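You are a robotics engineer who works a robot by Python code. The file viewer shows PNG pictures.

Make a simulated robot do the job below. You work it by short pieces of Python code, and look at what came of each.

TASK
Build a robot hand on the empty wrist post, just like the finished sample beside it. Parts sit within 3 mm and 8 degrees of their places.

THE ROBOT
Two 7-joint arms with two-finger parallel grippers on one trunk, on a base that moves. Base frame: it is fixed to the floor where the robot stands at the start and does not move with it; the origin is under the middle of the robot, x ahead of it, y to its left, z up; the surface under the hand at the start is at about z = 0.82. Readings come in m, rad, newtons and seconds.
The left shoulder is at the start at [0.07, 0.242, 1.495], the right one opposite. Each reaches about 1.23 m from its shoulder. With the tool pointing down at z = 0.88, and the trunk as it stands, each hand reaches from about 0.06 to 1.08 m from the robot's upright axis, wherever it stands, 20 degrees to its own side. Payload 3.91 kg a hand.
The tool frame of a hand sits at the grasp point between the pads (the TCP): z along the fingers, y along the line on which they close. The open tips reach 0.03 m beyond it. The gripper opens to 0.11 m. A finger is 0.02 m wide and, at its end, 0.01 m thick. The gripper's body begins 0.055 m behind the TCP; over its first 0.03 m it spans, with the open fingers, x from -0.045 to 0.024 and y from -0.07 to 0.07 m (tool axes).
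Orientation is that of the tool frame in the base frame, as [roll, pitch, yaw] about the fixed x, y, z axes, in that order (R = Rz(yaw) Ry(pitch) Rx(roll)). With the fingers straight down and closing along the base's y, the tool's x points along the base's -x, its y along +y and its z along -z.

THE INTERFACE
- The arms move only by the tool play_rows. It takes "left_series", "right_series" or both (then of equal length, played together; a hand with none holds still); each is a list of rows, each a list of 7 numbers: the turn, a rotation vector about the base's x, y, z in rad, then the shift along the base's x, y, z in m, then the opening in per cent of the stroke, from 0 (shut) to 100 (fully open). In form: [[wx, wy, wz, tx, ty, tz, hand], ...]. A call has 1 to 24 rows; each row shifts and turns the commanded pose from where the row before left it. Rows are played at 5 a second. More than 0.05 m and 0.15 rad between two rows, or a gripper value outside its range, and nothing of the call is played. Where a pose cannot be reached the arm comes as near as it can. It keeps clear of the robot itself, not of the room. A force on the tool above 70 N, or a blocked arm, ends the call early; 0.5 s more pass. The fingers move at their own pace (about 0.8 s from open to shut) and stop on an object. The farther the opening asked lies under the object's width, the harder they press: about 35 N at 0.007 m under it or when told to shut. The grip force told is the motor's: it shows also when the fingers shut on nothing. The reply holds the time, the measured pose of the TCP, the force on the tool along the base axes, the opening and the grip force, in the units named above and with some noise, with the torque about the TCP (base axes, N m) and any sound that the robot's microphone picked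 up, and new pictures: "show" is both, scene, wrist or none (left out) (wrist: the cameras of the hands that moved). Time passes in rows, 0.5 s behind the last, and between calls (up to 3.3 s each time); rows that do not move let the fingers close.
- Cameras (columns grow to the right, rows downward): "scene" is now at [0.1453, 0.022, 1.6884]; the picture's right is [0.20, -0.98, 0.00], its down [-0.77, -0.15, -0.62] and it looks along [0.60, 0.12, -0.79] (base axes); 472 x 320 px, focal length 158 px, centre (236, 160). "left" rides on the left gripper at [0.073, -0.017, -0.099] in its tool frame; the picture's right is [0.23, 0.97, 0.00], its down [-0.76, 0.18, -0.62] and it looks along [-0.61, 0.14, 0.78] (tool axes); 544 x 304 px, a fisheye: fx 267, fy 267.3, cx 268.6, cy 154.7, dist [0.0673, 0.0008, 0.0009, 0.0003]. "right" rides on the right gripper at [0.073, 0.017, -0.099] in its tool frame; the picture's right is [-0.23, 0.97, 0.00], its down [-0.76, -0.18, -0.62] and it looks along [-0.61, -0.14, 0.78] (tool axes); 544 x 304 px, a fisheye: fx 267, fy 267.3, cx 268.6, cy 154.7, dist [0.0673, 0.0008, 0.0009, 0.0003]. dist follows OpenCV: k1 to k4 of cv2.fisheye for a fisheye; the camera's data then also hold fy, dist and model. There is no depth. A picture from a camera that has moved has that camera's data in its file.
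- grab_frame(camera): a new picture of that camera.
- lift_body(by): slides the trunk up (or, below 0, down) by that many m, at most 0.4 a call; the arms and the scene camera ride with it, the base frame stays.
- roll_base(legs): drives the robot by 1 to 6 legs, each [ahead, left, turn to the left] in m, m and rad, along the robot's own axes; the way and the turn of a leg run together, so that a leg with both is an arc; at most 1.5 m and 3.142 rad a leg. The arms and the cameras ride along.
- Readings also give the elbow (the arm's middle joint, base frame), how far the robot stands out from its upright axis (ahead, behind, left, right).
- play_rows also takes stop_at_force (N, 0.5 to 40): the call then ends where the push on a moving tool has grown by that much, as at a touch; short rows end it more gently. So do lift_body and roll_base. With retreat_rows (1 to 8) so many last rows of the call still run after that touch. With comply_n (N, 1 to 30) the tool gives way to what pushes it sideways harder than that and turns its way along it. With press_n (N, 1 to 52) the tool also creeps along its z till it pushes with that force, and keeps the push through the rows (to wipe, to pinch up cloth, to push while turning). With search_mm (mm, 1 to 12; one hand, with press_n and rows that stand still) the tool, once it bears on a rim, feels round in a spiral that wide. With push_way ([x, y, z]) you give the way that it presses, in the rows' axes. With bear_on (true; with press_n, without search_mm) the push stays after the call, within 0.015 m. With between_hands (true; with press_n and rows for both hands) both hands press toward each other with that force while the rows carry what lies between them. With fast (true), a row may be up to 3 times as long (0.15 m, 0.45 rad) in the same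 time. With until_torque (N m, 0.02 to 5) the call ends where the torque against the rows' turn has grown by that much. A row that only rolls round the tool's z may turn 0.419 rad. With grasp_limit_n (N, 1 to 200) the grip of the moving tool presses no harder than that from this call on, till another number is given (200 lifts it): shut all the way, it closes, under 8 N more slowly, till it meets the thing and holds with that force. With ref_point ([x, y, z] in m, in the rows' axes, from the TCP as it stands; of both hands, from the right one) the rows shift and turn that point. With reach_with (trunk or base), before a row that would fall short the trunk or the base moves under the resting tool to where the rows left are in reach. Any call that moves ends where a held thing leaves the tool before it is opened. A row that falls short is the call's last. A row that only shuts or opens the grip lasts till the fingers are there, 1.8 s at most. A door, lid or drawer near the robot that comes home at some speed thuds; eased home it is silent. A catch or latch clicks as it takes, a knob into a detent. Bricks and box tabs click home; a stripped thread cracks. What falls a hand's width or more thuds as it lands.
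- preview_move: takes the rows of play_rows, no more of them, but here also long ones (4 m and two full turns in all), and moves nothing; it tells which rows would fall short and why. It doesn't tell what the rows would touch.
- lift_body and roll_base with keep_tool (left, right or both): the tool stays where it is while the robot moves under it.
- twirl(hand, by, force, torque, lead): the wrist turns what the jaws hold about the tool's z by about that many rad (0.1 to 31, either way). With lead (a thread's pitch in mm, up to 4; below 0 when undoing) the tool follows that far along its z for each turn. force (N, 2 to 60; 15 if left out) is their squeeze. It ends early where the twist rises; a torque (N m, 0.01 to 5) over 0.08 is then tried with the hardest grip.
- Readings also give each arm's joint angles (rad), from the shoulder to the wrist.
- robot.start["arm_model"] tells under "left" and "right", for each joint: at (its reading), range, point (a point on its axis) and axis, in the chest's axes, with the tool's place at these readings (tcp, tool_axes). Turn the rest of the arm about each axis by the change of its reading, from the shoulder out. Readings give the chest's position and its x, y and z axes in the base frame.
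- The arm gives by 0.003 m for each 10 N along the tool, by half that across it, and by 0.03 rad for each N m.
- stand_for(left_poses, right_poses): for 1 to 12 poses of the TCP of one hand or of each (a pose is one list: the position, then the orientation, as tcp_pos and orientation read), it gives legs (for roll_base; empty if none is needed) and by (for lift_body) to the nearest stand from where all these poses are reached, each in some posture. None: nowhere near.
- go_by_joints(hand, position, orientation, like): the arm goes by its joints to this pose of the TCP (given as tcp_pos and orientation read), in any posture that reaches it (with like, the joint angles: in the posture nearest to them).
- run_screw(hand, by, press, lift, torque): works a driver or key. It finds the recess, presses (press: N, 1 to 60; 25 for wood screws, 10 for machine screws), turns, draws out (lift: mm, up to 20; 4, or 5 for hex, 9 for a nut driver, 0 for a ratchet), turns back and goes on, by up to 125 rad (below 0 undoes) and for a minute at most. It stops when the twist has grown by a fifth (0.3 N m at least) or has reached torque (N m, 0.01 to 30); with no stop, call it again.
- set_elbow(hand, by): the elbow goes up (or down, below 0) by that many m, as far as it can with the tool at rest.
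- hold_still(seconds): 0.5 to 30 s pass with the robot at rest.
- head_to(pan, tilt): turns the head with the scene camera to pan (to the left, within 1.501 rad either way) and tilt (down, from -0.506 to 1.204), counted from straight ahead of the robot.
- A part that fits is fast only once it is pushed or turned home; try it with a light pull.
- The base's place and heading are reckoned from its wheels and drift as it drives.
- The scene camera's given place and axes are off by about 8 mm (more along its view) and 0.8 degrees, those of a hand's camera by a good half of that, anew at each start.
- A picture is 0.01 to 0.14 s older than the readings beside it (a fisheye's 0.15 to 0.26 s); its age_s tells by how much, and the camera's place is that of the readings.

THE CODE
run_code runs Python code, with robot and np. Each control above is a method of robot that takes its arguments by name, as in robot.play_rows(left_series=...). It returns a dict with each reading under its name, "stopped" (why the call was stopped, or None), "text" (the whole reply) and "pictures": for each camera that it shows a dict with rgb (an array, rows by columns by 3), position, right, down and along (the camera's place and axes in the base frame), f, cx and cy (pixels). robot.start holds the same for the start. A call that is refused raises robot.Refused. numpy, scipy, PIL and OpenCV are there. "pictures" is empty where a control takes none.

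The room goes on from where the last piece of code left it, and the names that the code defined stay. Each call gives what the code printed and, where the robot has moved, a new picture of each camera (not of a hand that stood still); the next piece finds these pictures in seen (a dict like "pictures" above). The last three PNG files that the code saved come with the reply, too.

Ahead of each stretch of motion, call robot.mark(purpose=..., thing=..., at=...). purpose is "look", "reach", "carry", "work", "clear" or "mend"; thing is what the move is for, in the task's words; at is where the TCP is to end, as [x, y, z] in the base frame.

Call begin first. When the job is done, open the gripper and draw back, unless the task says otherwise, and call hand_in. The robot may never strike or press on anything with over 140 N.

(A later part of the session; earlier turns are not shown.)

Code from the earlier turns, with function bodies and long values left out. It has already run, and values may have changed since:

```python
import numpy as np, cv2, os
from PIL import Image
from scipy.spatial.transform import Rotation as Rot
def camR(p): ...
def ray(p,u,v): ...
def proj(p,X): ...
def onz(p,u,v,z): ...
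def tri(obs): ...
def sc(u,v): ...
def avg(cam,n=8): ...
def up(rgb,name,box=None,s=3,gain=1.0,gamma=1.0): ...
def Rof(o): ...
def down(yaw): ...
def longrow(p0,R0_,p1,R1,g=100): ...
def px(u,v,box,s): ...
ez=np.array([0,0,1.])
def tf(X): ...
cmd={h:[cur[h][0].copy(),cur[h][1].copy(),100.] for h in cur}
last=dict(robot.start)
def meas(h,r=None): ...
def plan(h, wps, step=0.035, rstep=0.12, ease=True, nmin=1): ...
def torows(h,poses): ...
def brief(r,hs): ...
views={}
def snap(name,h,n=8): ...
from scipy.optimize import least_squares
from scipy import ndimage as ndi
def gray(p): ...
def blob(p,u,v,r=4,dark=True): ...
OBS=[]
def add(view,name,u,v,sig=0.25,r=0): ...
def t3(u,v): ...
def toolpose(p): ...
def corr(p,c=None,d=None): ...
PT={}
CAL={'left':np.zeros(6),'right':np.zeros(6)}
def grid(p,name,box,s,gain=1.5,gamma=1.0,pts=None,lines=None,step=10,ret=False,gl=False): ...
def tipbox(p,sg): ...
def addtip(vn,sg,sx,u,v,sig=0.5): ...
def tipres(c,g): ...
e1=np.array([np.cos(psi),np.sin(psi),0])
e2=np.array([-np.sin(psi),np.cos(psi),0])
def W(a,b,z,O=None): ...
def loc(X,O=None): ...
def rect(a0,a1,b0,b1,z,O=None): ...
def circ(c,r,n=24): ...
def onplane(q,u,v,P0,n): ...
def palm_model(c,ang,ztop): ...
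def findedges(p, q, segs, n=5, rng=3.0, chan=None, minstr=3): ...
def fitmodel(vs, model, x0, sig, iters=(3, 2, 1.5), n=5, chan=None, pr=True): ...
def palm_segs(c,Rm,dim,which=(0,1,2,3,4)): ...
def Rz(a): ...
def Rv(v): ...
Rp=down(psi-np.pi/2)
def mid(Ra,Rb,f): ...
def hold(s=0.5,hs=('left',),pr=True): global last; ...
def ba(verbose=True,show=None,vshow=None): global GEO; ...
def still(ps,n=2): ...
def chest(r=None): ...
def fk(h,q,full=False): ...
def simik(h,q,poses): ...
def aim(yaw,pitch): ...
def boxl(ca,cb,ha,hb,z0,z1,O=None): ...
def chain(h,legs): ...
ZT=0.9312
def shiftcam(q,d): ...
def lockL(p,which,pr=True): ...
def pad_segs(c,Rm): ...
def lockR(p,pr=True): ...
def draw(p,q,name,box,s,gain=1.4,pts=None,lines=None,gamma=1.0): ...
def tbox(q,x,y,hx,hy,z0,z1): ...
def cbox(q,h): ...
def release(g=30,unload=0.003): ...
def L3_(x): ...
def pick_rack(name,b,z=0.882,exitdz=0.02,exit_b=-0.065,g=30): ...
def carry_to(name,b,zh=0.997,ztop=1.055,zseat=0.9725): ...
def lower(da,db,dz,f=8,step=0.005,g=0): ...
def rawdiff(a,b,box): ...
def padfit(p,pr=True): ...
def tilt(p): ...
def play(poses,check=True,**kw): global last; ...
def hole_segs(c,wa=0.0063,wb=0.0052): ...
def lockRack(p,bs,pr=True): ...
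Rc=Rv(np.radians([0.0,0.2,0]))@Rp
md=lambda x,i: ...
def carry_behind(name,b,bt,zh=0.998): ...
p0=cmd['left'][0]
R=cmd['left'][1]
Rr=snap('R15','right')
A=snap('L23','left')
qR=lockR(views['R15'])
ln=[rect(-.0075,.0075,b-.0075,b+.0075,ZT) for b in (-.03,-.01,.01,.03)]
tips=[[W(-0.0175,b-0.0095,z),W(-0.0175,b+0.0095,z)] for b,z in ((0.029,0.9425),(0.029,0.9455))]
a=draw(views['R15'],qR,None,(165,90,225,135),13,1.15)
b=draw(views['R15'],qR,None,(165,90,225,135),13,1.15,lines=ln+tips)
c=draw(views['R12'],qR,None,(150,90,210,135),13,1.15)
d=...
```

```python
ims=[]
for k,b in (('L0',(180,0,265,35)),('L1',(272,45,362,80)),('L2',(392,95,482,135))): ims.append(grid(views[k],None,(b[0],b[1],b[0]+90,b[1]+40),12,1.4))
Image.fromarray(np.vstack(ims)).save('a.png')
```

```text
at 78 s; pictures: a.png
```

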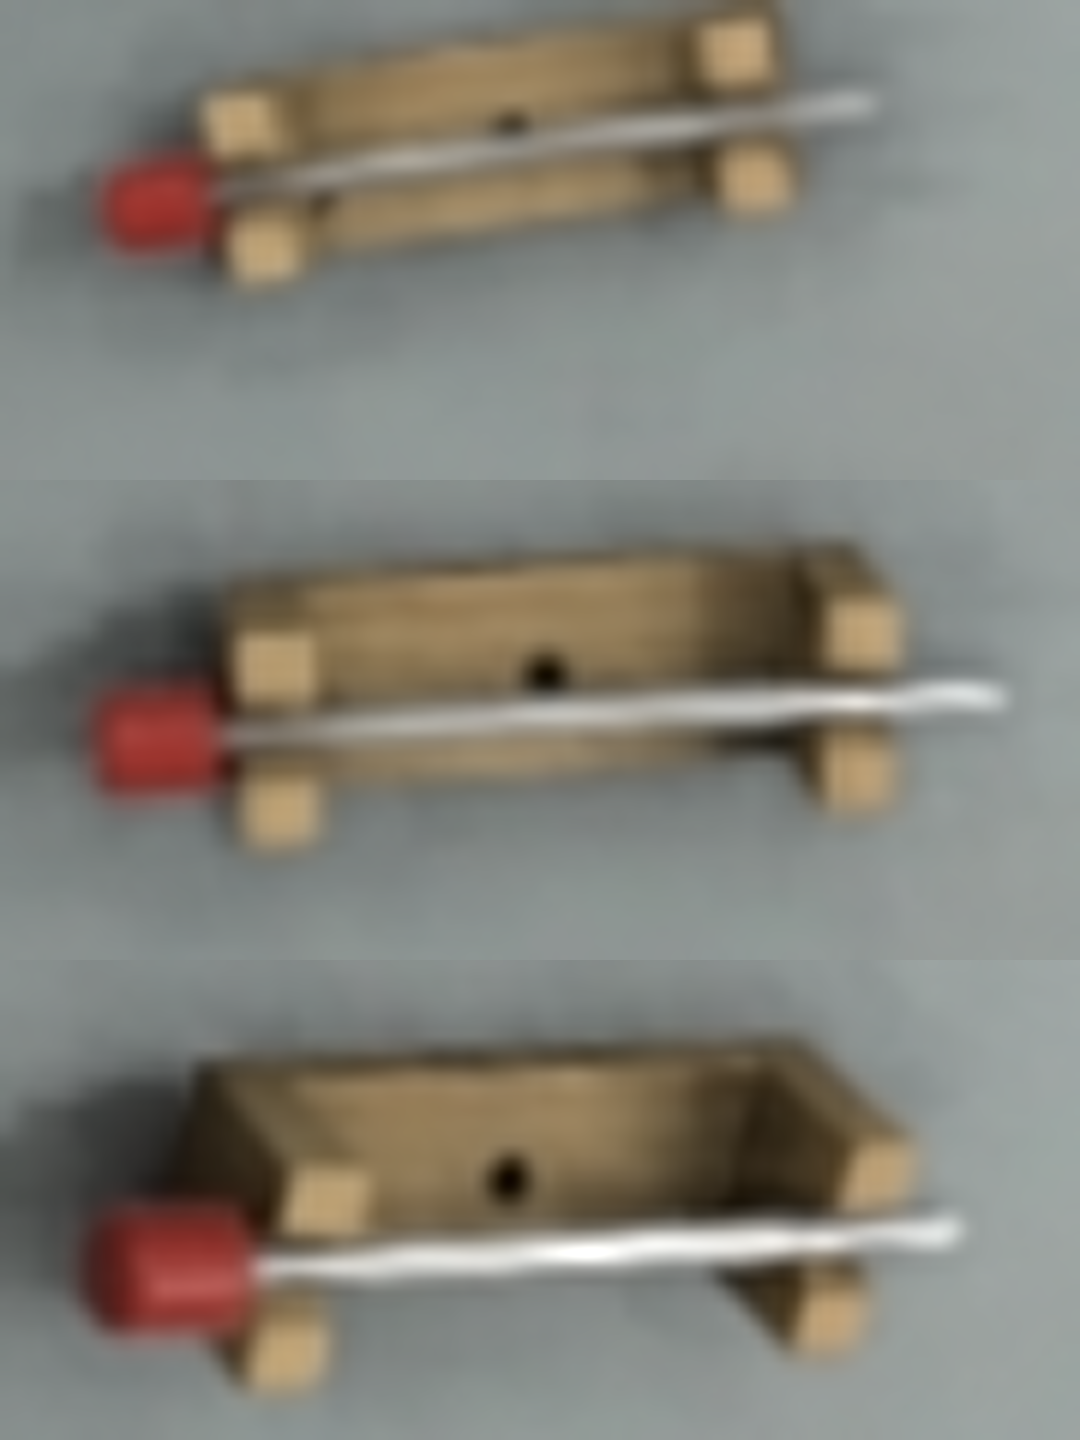

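```python
cs={k:corr(views[k]) for k in ('L0','L1','L2')}; bx={'L0':(180,0),'L1':(272,45),'L2':(392,95)}
PP={}
for n,o in dict(tip=((878,100),(1005,694-480),(962,1229-960)),headout=((104,211),(95,746-480),(112,1274-960)),postA=((238,121),(277,664-480),(327,1198-960)),postB=((266,252),(283,815-480),(286,1352-960)),postC=((736,50),(862,632-480),(878,1171-960)),postD=((757,182),(858,776-480),(829,1320-960))).items():
    X,e=tri([(cs[k],*px(*a,bx[k],12)) for k,a in zip(('L0','L1','L2'),o)]); PP[n]=X; print(n,loc(X),e)
robot.mark(purpose='clear',thing='grey finger',at=L3_(W(0,0.06,1.0)))
p0=cmd['left'][0]+0.004*ez
r=play({'left':[(p0,Rc,32)]})
hb=loc(PP['headout'])
robot.mark(purpose='reach',thing='pin',at=L3_(W(hb[0],hb[1]+0.002,0.865)))
ps=plan('left',[(p0+0.03*e2+0.025*ez,Rc,32),(W(0.03,0.12,0.99),Rc,32),(W(hb[0],hb[1]+0.015,0.955),Rc,32),(W(hb[0],hb[1]+0.012,0.915),Rc,30)])
r=play({'left':still(ps,3)})
A=snap('L24','left'); Rr=snap('R16','right'); print(loc(toolpose(A)[0])); tilt(Rr)
grid(A,'a.png',(190,0,360,190),7,1.5,pts=list(PP.values()))
qR=lockR(Rr)
ln=[rect(-.0075,.0075,b-.0075,b+.0075,ZT+h) for b,h in ((-.03,.042),(-.01,.057),(.01,.057),(.03,.042))]
draw(Rr,qR,'b.png',(120,80,250,195),10,1.15,lines=ln)
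```

```text
tip [0.0605 0.2567 0.8369] [0.3, 0.5, 0.3]
headout [0.0596 0.1569 0.8383] [0.4, 0.2, 0.4]
postA [0.0513 0.1768 0.8401] [0.1, 0.3, 0.2]
postB [0.0687 0.1768 0.8393] [0.2, 0.4, 0.2]
postC [0.0517 0.2401 0.8397] [0.1, 0.3, 0.3]
postD [0.0686 0.2403 0.8395] [0.1, 0.1, 0.0]
t 78.8 stopped: None
left pos [0.6782 0.2017 0.9757] err mm [-0.5  0.   0.9] rot err deg [-0.25 -0.19 -0.31] F [-1.0, 0.4, -0.7] M [0.01, 0.0, 0.03] gap 0.0351 gf 0.0 elbow [0.5476 0.4473 1.2198] q [0.801, 0.784, -1.21, 1.859, 1.004, -1.508, -0.251]
  > left joints allow a turn about the tool's z of: [2.793, -3.84]
t 81.1 stopped: None
left pos [0.688  0.3532 0.9186] err mm [-1.9 -0.5  3.6] rot err deg [ 0.1  -0.32 -0.31] F [0.6, 0.5, -0.7] M [0.0, 0.03, 0.02] gap 0.0332 gf 0.1 elbow [0.5114 0.5213 1.2483] q [0.733, 0.942, -1.19, 1.738, 1.044, -1.333, -0.478]
  > left joints allow a turn about the tool's z of: [2.618, -4.538]
[0.0587 0.1694 0.9175]
palm tilt deg 0.12 shift e2,z [ 0.1  -0.09]
n [36] rms px 0.12 sd [0.38 0.41 0.18]
pad seen off by (e1,e2,z) mm [-0.94  1.81  1.99]
at 81 s; pictures: scene, left, a.png, b.png
```

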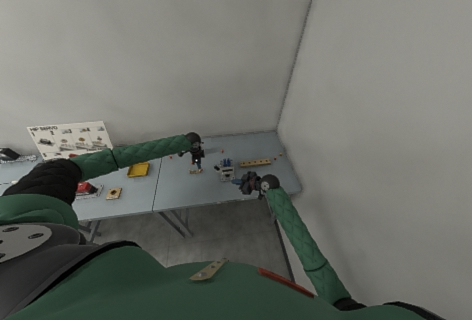

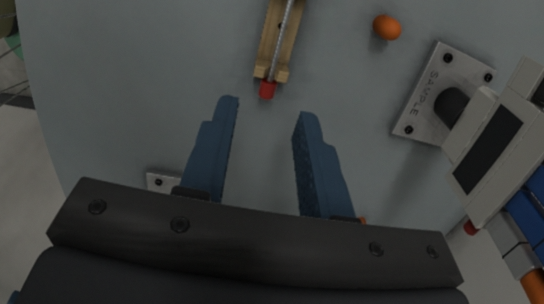

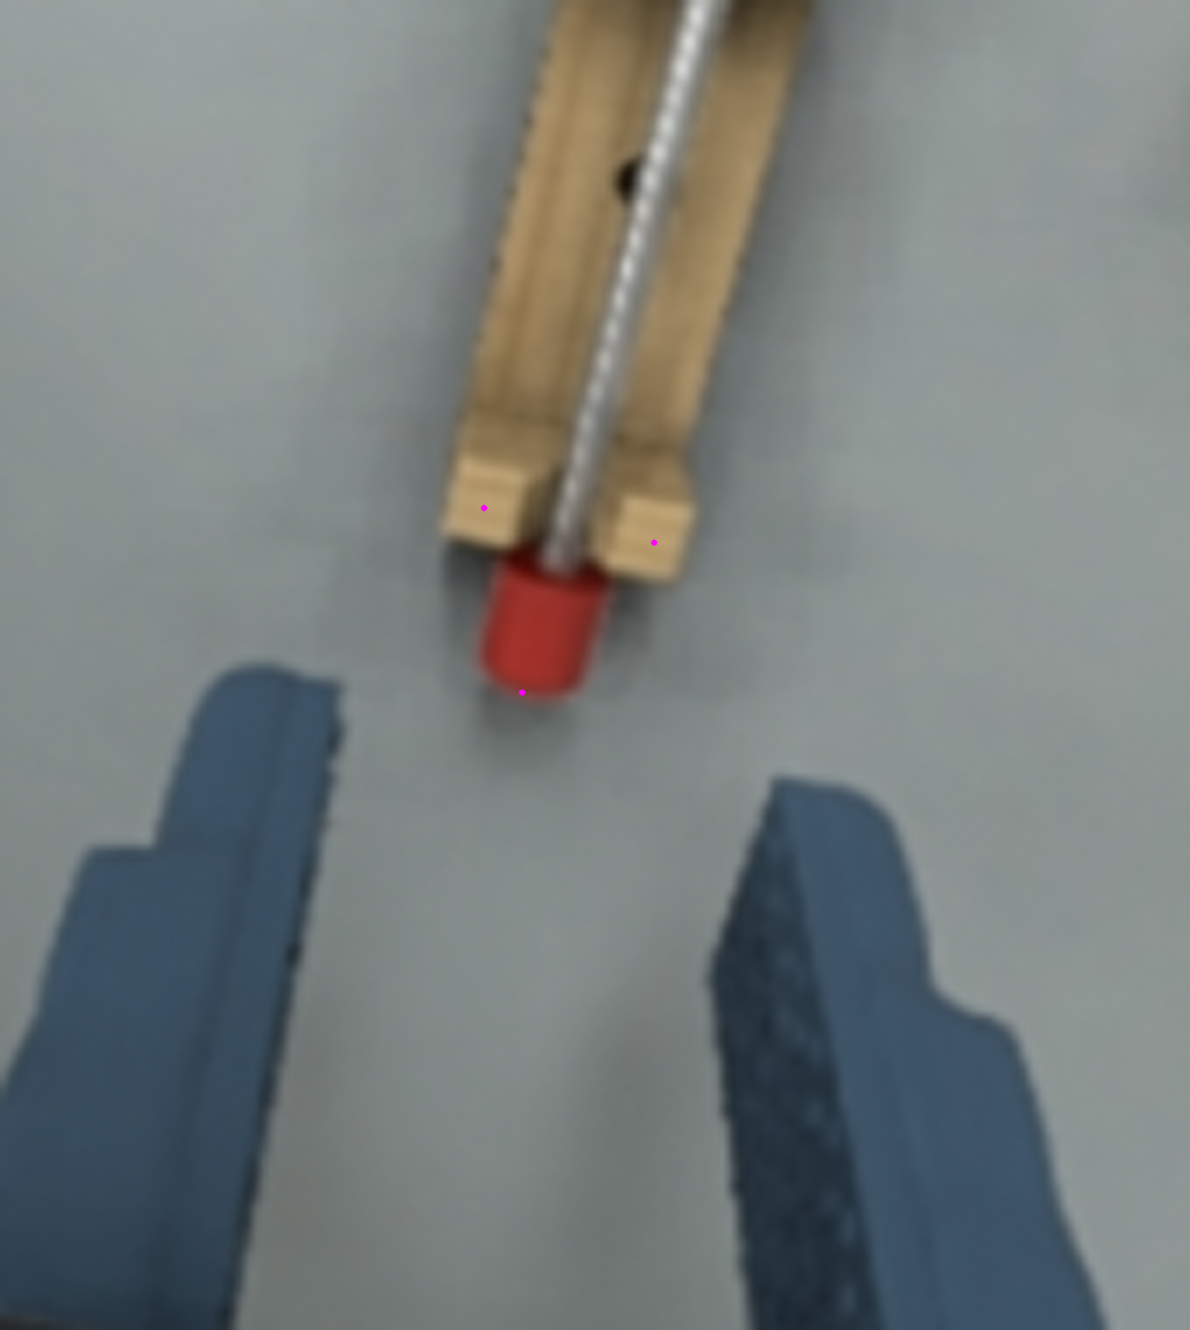

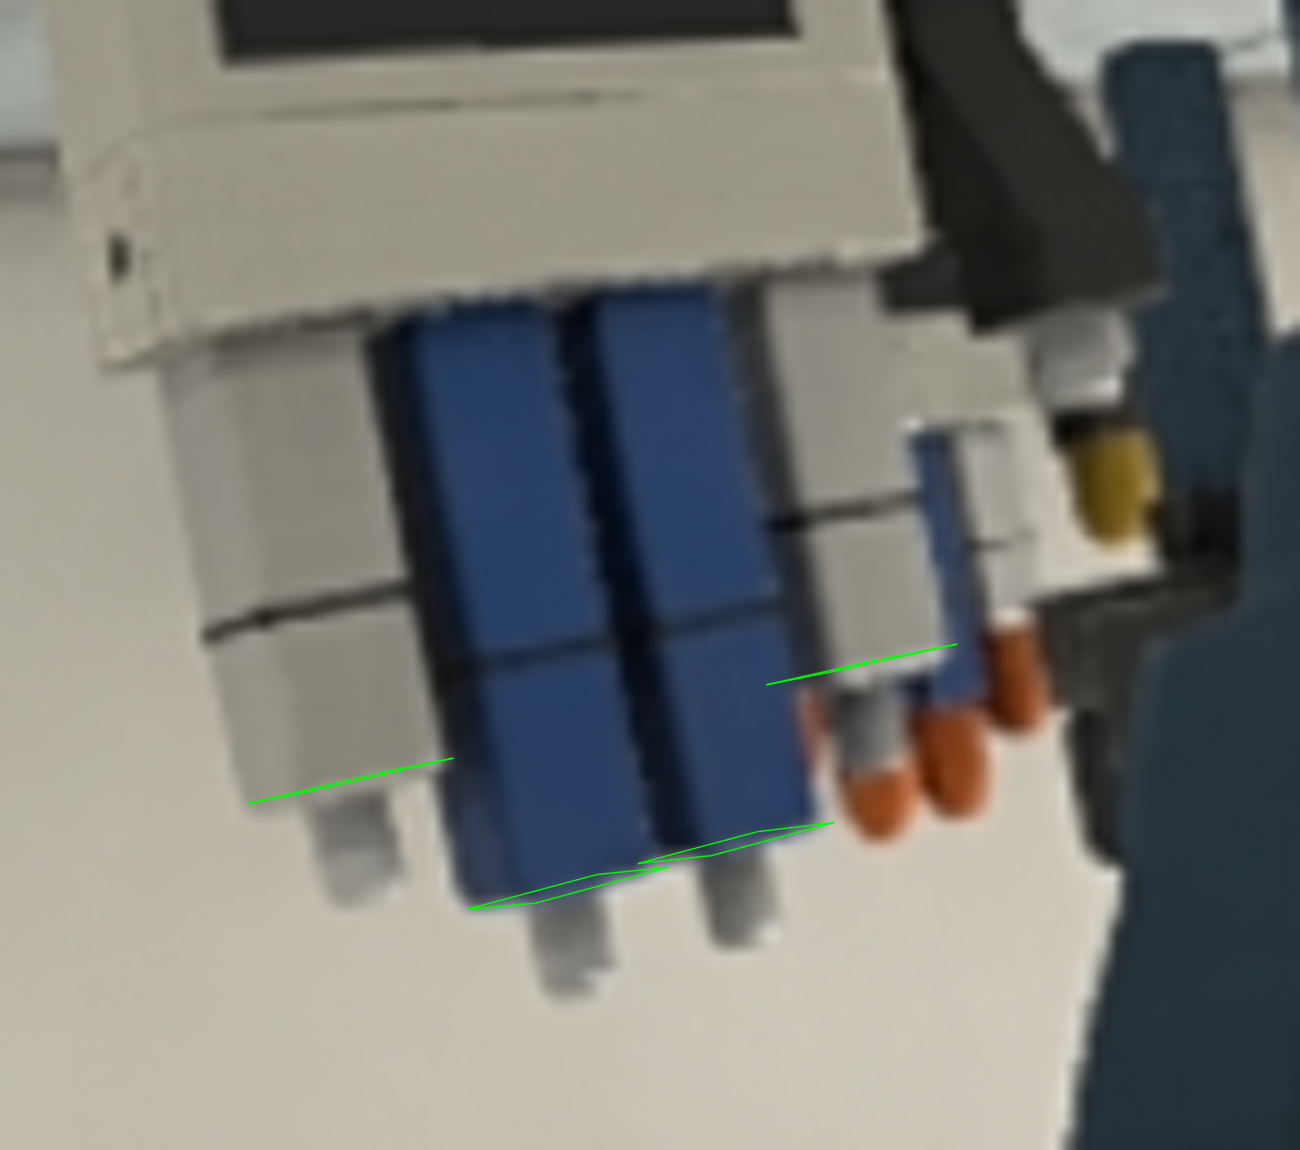

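```python
def groove(p,q,b,z0):
    zs=np.arange(z0-0.004,z0+0.004,0.00005); g=gray(p); prof=[]
    for z in zs:
        uv=proj(q,[W(-0.0077,b+d,z) for d in np.linspace(-.004,.004,9)]); prof.append(ndi.map_coordinates(g,[uv[:,1],uv[:,0]],order=1).mean())
    prof=np.array(prof); w=np.clip(np.median(prof)-prof,0,None); w=np.clip(w-0.3*w.max(),0,None)
    return (w*zs).sum()/w.sum()-ZT
print([round(groove(Rr,qR,b,ZT+z)*1000,2) for b,z in ((-.03,.0255),(-.01,.034),(.01,.034),(.03,.0255))])
A=views['L24']
for n,a in dict(postA=(486,503),postB=(650,538)).items():
    add('L24','c'+n,*px(*a,(190,0),7),sig=0.4)
for n,o in dict(postA=((238,121),(277,664-480),(327,1198-960)),postB=((266,252),(283,815-480),(286,1352-960))).items():
    for k,a in zip(('L0','L1','L2'),o): add(k,'c'+n,*px(*a,bx[k],12),sig=0.3)
add('L24','s1',409,130,r=6); add('L24','s2',448,58,r=6); add('L24','b4',158.5,182,r=5)
c0=dict(CAL); P0=dict(PT); 
q=corr(A); print(proj(q,[PT['s1'],PT['s2'],PT['b4']]),[o[2:4] for o in OBS if o[0]=='L24'])
ob=[o for o in OBS if o[0]=='L24' and o[1] in PT]
s=least_squares(lambda d:np.concatenate([(proj(shiftcam(q,d),[PT[o[1]] for o in ob])-np.array([o[2:4] for o in ob])).ravel()/0.3,d/.002]),np.zeros(3),x_scale=.001)
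q24=shiftcam(q,s.x); print(loc(q24['T']),s.fun*.3)
ln=[circ(W(0.0605,0.16,0.838),0.0001)]
def cyl(P0,P1,r):
    d=(P1-P0)/np.linalg.norm(P1-P0); u=np.cross(d,ez); u/=np.linalg.norm(u); v=np.cross(u,d)
    ring=lambda c:[c+r*(np.cos(t)*u+np.sin(t)*v) for t in np.linspace(0,2*np.pi,17)]
    return [ring(P0),ring(P1),[P0+r*u,P1+r*u],[P0-r*u,P1-r*u]]
ln=cyl(W(0.0602,0.158,0.8375),W(0.0602,0.171,0.8375),0.006)+cyl(W(0.0602,0.171,0.8375),W(0.0602,0.257,0.8375),0.002)
a=draw(A,q24,None,(245,0,315,110),10,1.5,lines=ln); b=draw(views['R2'],lockR(views['R2']),None,(220,25,290,70),10,1.2,lines=ln); c=draw(views['L2'],cs['L2'],None,(395,90,465,155),10,1.4,lines=ln)
Image.fromarray(np.hstack([a,np.vstack([b,c])])).save('a.png')
```

```text
[np.float64(25.93), np.float64(34.31), np.float64(34.26), np.float64(26.1)]
[[408.3407 130.6986]
 [447.3981  58.6395]
 [207.1525 191.8442]] [(259.0, 71.42857142857143), (282.42857142857144, 76.42857142857143), (np.float64(408.3815231173477), np.float64(129.36526724760603)), (np.float64(447.38658574438193), np.float64(57.52633474011189)), (np.float64(158.23797067987098), np.float64(181.747225924745))]
[0.0882 0.1576 0.8895] [ -8.1606   0.9972  -1.5684 -14.4204  13.9873  17.6794   4.7503  -0.2244  -4.1996]
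n [36] rms px 0.13 sd [0.4  0.43 0.18]
pad seen off by (e1,e2,z) mm [-1.96  2.3   1.27]
at 81 s; pictures: a.png
```

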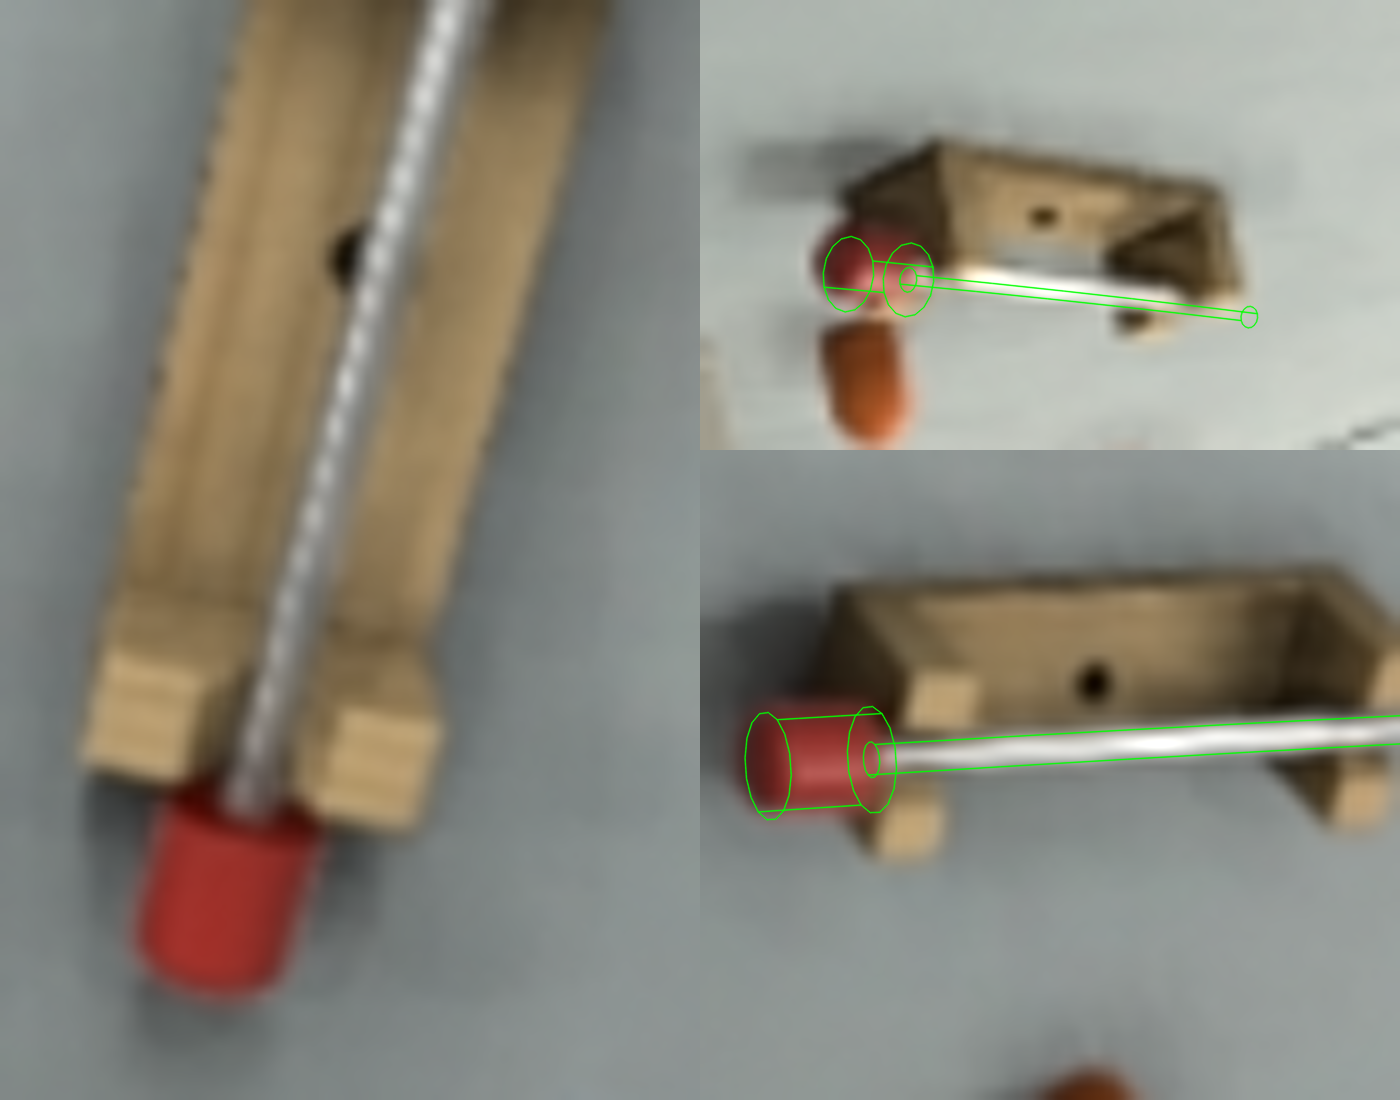

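```python
OBS[:]=[o for o in OBS if not(o[0]=='L24' and o[1]=='b4')]
add('L24','b2',158.3,181.7,r=5)
q=corr(A); ob=[o for o in OBS if o[0]=='L24' and o[1] in PT]
s=least_squares(lambda d:np.concatenate([(proj(shiftcam(q,d),[PT[o[1]] for o in ob])-np.array([o[2:4] for o in ob])).ravel()/0.3,d/.002]),np.zeros(3),x_scale=.001)
q24=shiftcam(q,s.x); print(loc(q24['T']),s.fun*.3)
ln=cyl(W(0.0602,0.157,0.8365),W(0.0602,0.171,0.8365),0.006)+cyl(W(0.0602,0.171,0.8365),W(0.0602,0.257,0.8365),0.002)
a=draw(A,q24,None,(245,0,315,110),10,1.5,lines=ln,pts=[PP['postA'],PP['postB']]); b=draw(views['R2'],corr(views['R2']),None,(220,25,290,70),10,1.2,lines=ln); c=draw(views['L2'],cs['L2'],None,(395,90,465,155),10,1.4,lines=ln)
Image.fromarray(np.hstack([a,np.vstack([b,c])])).save('a.png')
print(np.degrees(Rot.from_matrix(q24['RT']@Rp.T).as_rotvec()))
```

```text
[0.0589 0.1685 0.918 ] [-0.0005  0.1822 -0.0387 -0.1651  0.0651  0.0215  0.0754 -0.1141  0.0765]
[ 0.0024 -0.0047 -0.2076]
at 81 s; pictures: a.png
```

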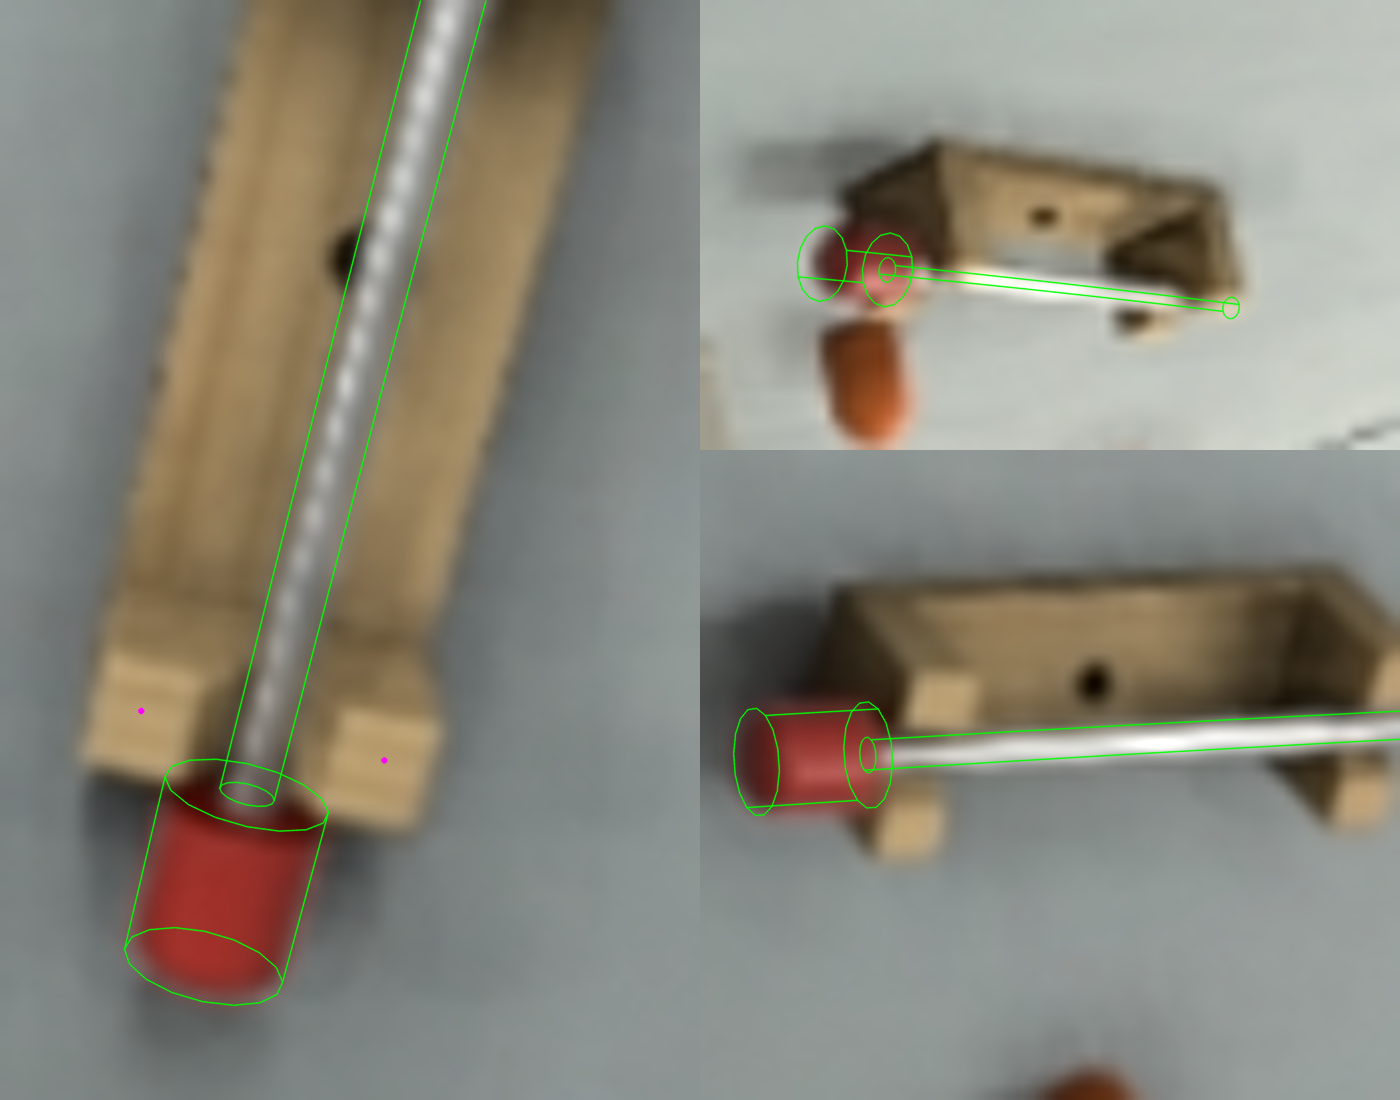

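```python
off=cmd['left'][0]-q24['T']; print(off)
Rc=Rv(np.radians([0,0,0.2]))@Rc
tg=W(0.0602,0.1595,0.858)+off
ps=plan('left',[(tg+0.03*ez,Rc,26),(tg,Rc,24)],step=0.02)+[(tg,Rc,24),(tg,Rc,0)]
r=play({'left':ps})
A=snap('L25','left'); print(loc(toolpose(A)[0]))
q=corr(A); ob=[blob(A,*proj(q,PT['s1'])[0],6),blob(A,*proj(q,PT['s2'])[0],6)]; print(ob,proj(q,[PT['s1'],PT['s2']]))
s=least_squares(lambda d:np.concatenate([(proj(shiftcam(q,d),[PT['s1'],PT['s2']])-ob).ravel()/0.3,d/.001]),np.zeros(3),x_scale=.001)
q25=shiftcam(q,s.x); print(loc(q25['T']))
ln=cyl(W(0.0602,0.1565,0.837),W(0.0602,0.1705,0.837),0.006)+cyl(W(0.0602,0.171,0.837),W(0.0602,0.257,0.837),0.002)
draw(A,q25,'a.png',(220,0,340,150),8,1.5,lines=ln,pts=[PP['postA'],PP['postB']])
```

```text
[ 0.0005  0.0006 -0.003 ]
t 83.0 stopped: None
left pos [0.6917 0.3464 0.8565] err mm [-2.4  0.8  1.5] rot err deg [-0.06 -0.19  0.12] F [-0.2, -0.3, -0.4] M [-0.01, 0.03, -0.01] gap 0.0102 gf 34.9 elbow [0.5078 0.5044 1.2187] q [0.691, 0.881, -1.206, 1.637, 1.002, -1.267, -0.494]
  > left joints allow a turn about the tool's z of: [2.618, -4.538]
[0.0617 0.1596 0.8567]
[(np.float64(444.53020674020354), np.float64(168.15303033960168)), (np.float64(502.509805717698), np.float64(82.07241936099815))] [[442.8171 166.9677]
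 [500.786   79.9192]]
[0.06   0.1601 0.8562]
at 83 s; pictures: scene, left, a.png
```

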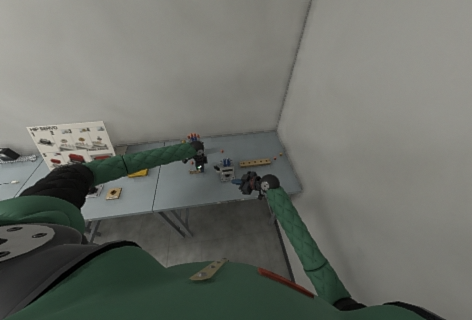

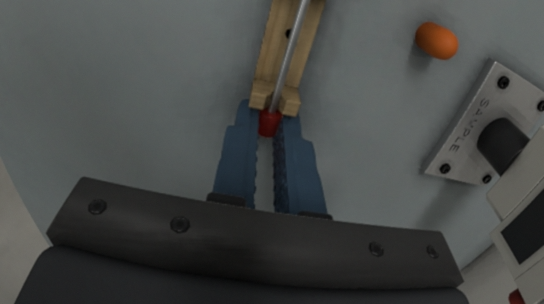

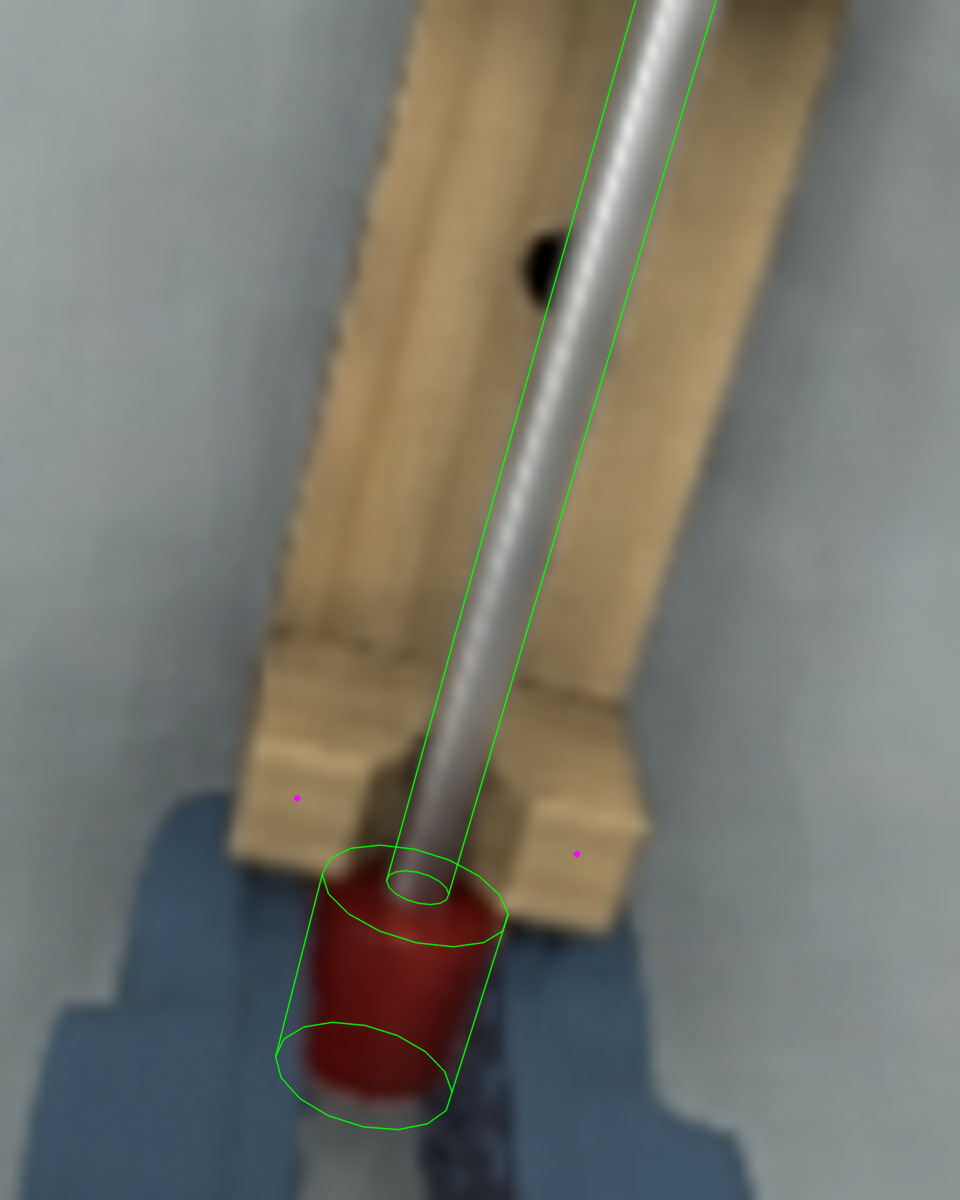

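```python
robot.mark(purpose='carry',thing='pin',at=L3_(W(0,-0.0524,0.9414)))
off=cmd['left'][0]-q25['T']; print(off); off=np.array([0.0005,-0.0008,-0.001])
p0=cmd['left'][0].copy()
wps=[(p0+0.085*ez,Rc,0),(W(0.065,0.10,0.98),Rc,0),(W(0.062,-0.11,0.978),Rc,0),(W(0.04,-0.152,0.96),Rc,0)]
ps=chain('left',[([(p0+0.02*ez,Rc,0)],dict(step=0.01,ease=False)),(wps,dict(step=0.04,ease=False)),([(W(0.006,-0.15,0.944)+off,Rc,0),(W(0,-0.1445,0.9414)+off,Rc,0)],dict(step=0.014))])
r=play({'left':still(ps,3)})
A=snap('L26','left'); Rr=snap('R17','right'); print(loc(toolpose(A)[0]))
grid(A,'a.png',(190,0,420,160),6,1.5,pts=[PT['rk1']])
grid(Rr,'b.png',(0,60,160,160),9,1.15)
```

```text
[ 0.0009  0.0002 -0.0012]
t 87.1 stopped: None
left pos [0.7349 0.0353 0.942 ] err mm [-1.2 -1.8  1.6] rot err deg [-0.06 -0.19  0.12] F [-0.4, 0.3, 0.2] M [0.0, -0.03, -0.02] gap 0.0101 gf 35.1 elbow [0.5783 0.2814 1.1771] q [0.853, 0.466, -1.262, 1.611, 0.935, -1.536, -0.183]
  > left joints allow a turn about the tool's z of: [2.967, -3.665]
[-0.0007 -0.1465  0.9431]
at 87 s; pictures: scene, left, a.png, b.png
```

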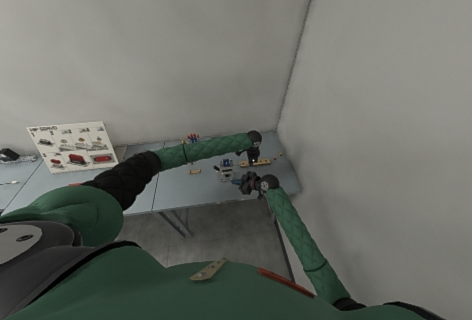

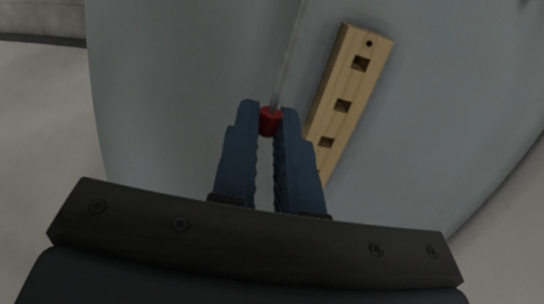

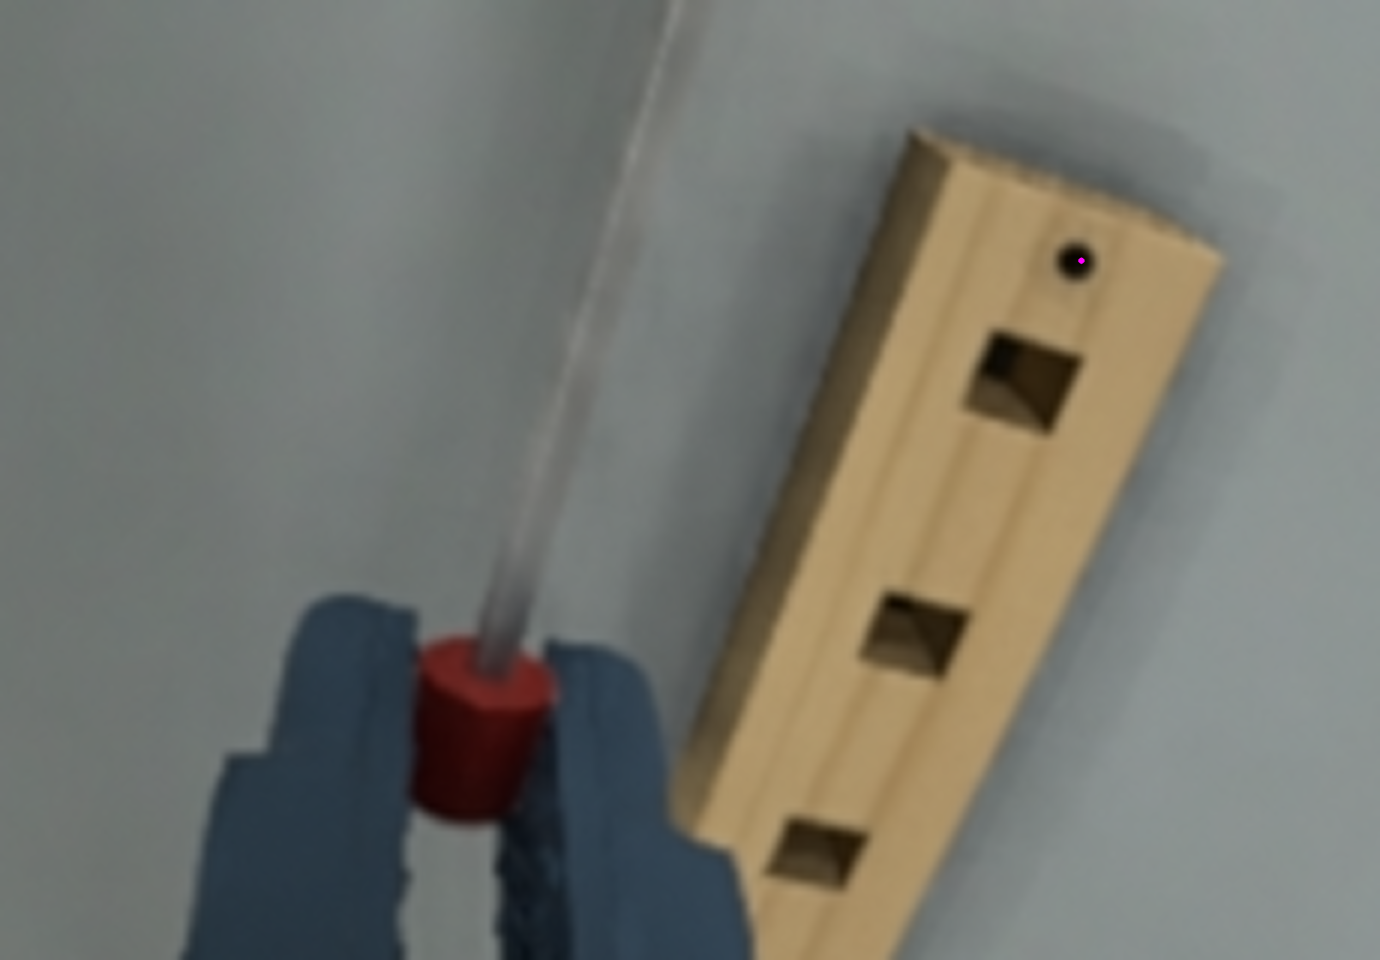

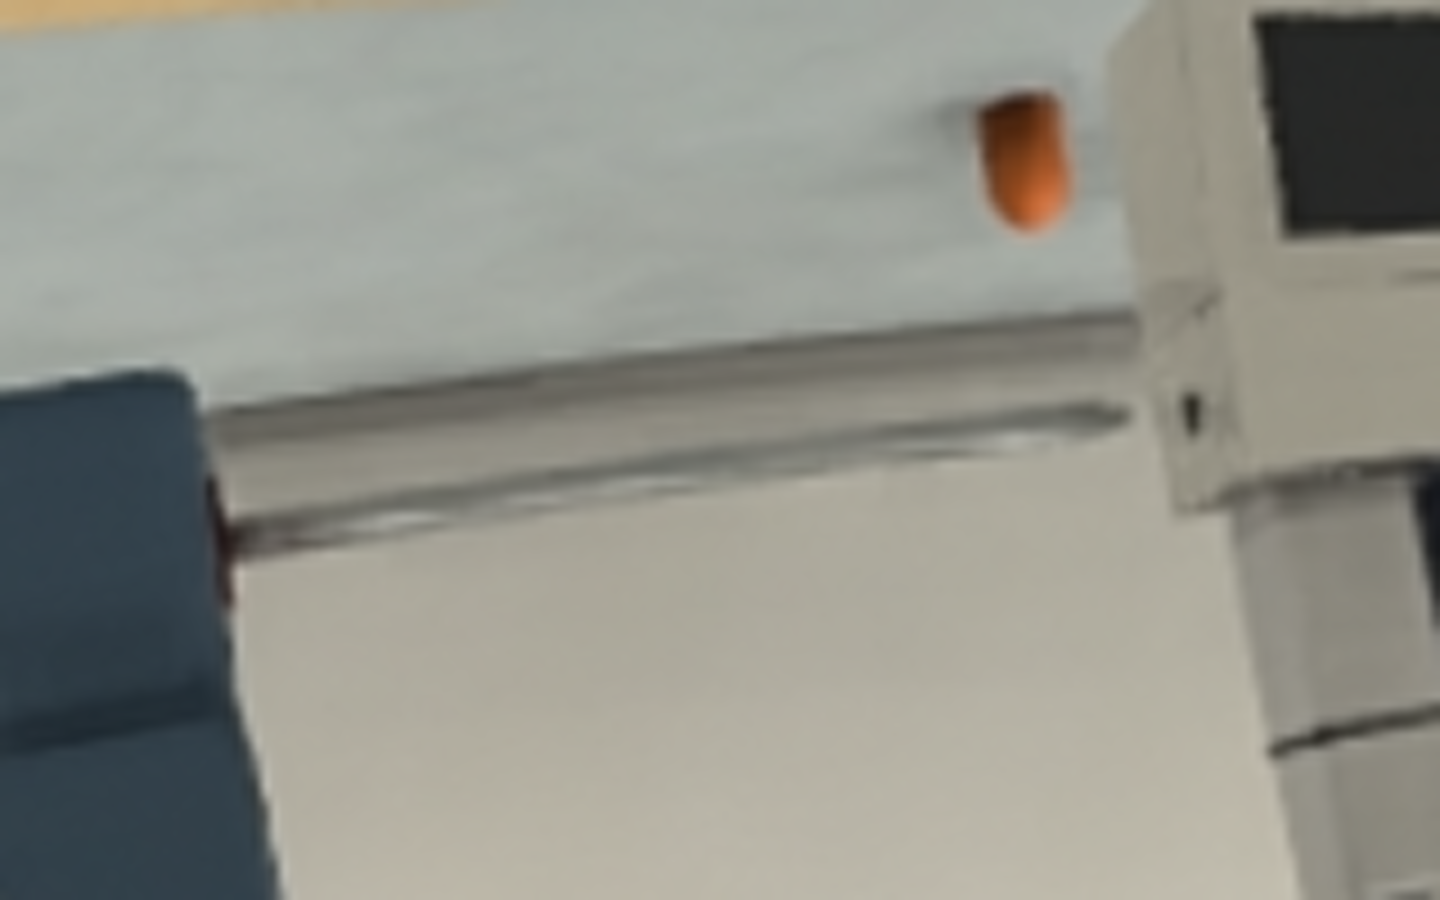

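```python
A=views['L26']; A.pop('d',None); q=corr(A)
md=lambda x,i: sum([hole_segs(W(0.0697,b,0.8405)+x[:3],x[3],x[4]) for b in (-.1205,-.1605,-.2005)],[])
x=fitmodel([(A,q)],md,[0,0,0,.0069,.0058],np.array([.002,.002,.001,.0003,.0003])); q26=shiftcam(q,-x[:3])
print('TCP',loc(q26['T']),'rk1',loc(onz(q26,*blob(A,369,43,5),0.8406)),np.degrees(Rot.from_matrix(q26['RT']@Rp.T).as_rotvec()))
qR=lockR(views['R17'])
for n,a in dict(root=(240,543),m1=(500,503),m2=(800,457),m3=(1050,423),tip=(1130,415)).items():
    print(n,loc(onplane(qR,*px(*a,(0,60),9),W(0,0,0),e1)))
hu=blob(views['R17'],131.8,105.6,3); print(hu,'hole',loc(onplane(qR,*hu,W(0,-0.042,0),e2)),loc(onplane(qR,*hu,W(0,0,0),e1)))
T=lambda a,b,c:q26['T']+q26['RT']@np.array([a,b,c])
ln=cyl(T(-0.0036,0.0002,0.0195),T(0.0104,0.0002,0.0195),0.006)+cyl(T(0.0104,0.0002,0.0195),T(0.0964,0.0002,0.0195),0.002)
print(loc(T(0.0104,0.0002,0.0195)),loc(T(0.0964,0.0002,0.0195)))
a=draw(A,q26,'a.png',(245,0,325,145),9,1.9,lines=ln)
draw(views['R17'],qR,'b.png',(10,90,150,135),11,1.15,lines=[[T(0.0104,0.0002,0.0195+s),T(0.0964,0.0002,0.0195+s)] for s in (-.002,.002)],pts=[T(0.0964,0.0002,0.0195),W(0,-0.042,ZT-0.009)])
```

```text
n [60] rms px 0.17 sd [0.2  0.1  0.35 0.06 0.05]
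TCP [-0.0001 -0.1462  0.9443] rk1 [ 0.0703 -0.1027  0.8406] [-0.1386  0.0794  0.2864]
n [36] rms px 0.14 sd [0.39 0.44 0.18]
pad seen off by (e1,e2,z) mm [-0.62  1.68  2.02]
root [ 0.     -0.1344  0.9218]
m1 [-0.     -0.111   0.9219]
m2 [-0.     -0.0827  0.9216]
m3 [ 0.     -0.0575  0.9214]
tip [ 0.     -0.049   0.9215]
(np.float64(131.9749942860435), np.float64(105.3532342810637)) hole [ 0.0011 -0.042   0.9217] [ 0.     -0.0424  0.9219]
[ 0.     -0.1358  0.9248] [-0.0004 -0.0498  0.9246]
at 87 s; pictures: a.png, b.png
```

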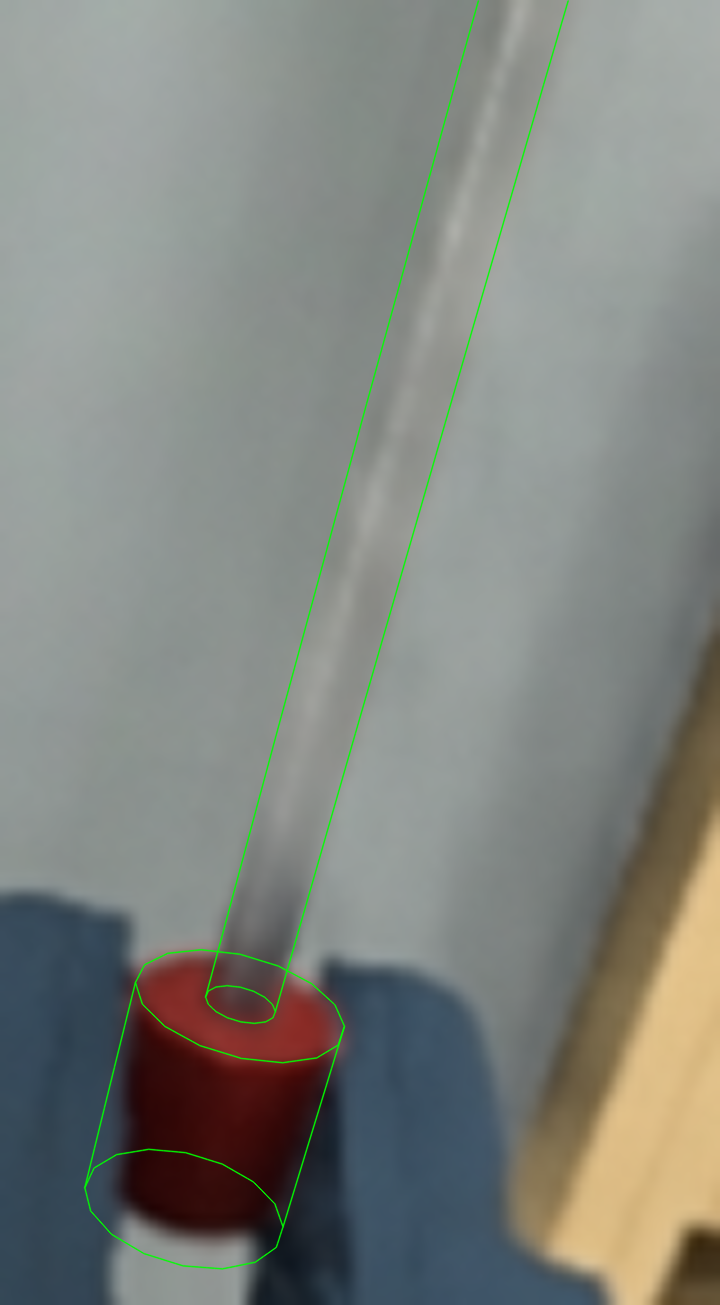

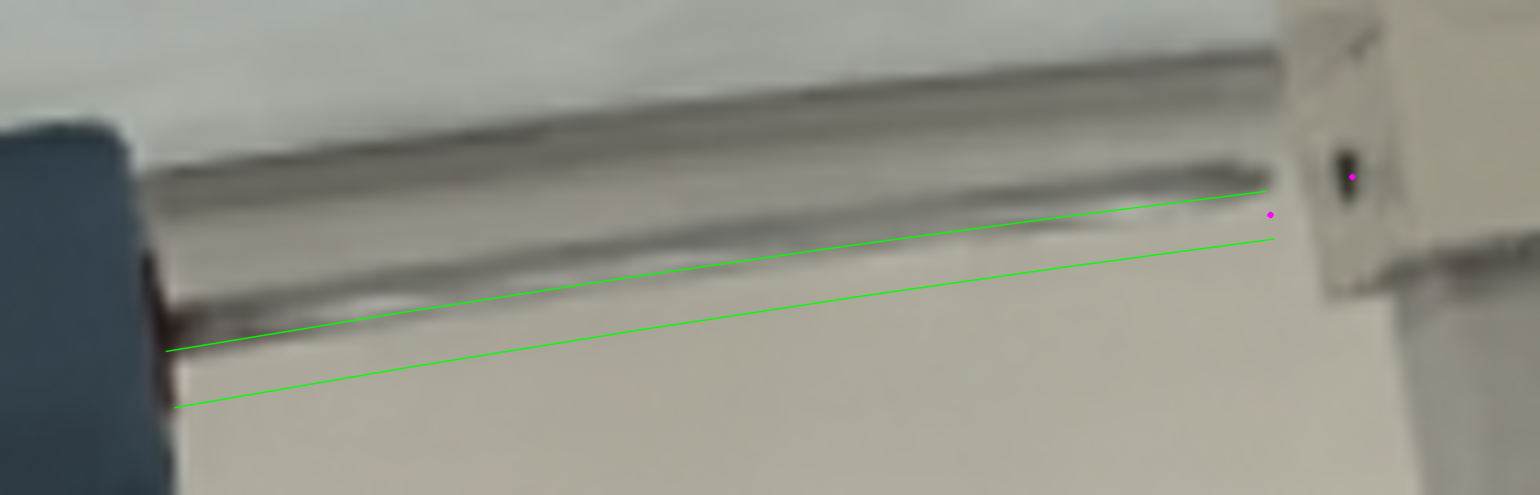

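```python
robot.mark(purpose='work',thing='pin',at=L3_(W(0,-0.0524,0.9414)))
Rn=Rv(np.radians([0,0,-0.3]))@Rc
p0=cmd['left'][0]+0.0007*e1+0.0002*ez
ps=[(p0+0.002*e2,Rn,0)]+[(p0+(0.002+0.0035*i)*e2,Rn,0) for i in range(1,9)]
r=play({'left':ps},stop_at_force=5)
print(loc(meas('left')[0]),tf(last['left_wrist_force']))
Rr=snap('R18','right'); tilt(Rr); grid(Rr,'b.png',(20,50,230,190),7,1.15)
```

```text
t 89.2 stopped: None
left pos [0.7242 0.0632 0.9424] err mm [-2.8 -2.5  1.8] rot err deg [-0.19 -0.17 -0.27] F [0.5, -0.1, -0.7] M [-0.03, -0.04, 0.02] gap 0.0101 gf 35.2 elbow [0.5739 0.3111 1.178 ] q [0.84, 0.517, -1.257, 1.653, 0.941, -1.529, -0.199]
  > left joints allow a turn about the tool's z of: [2.967, -3.84]
[-0.0026 -0.1169  0.9424] [ 0.4402 -0.2573 -0.7   ]
palm tilt deg -0.03 shift e2,z [-0. -0.]
at 89 s; pictures: scene, left, b.png
```

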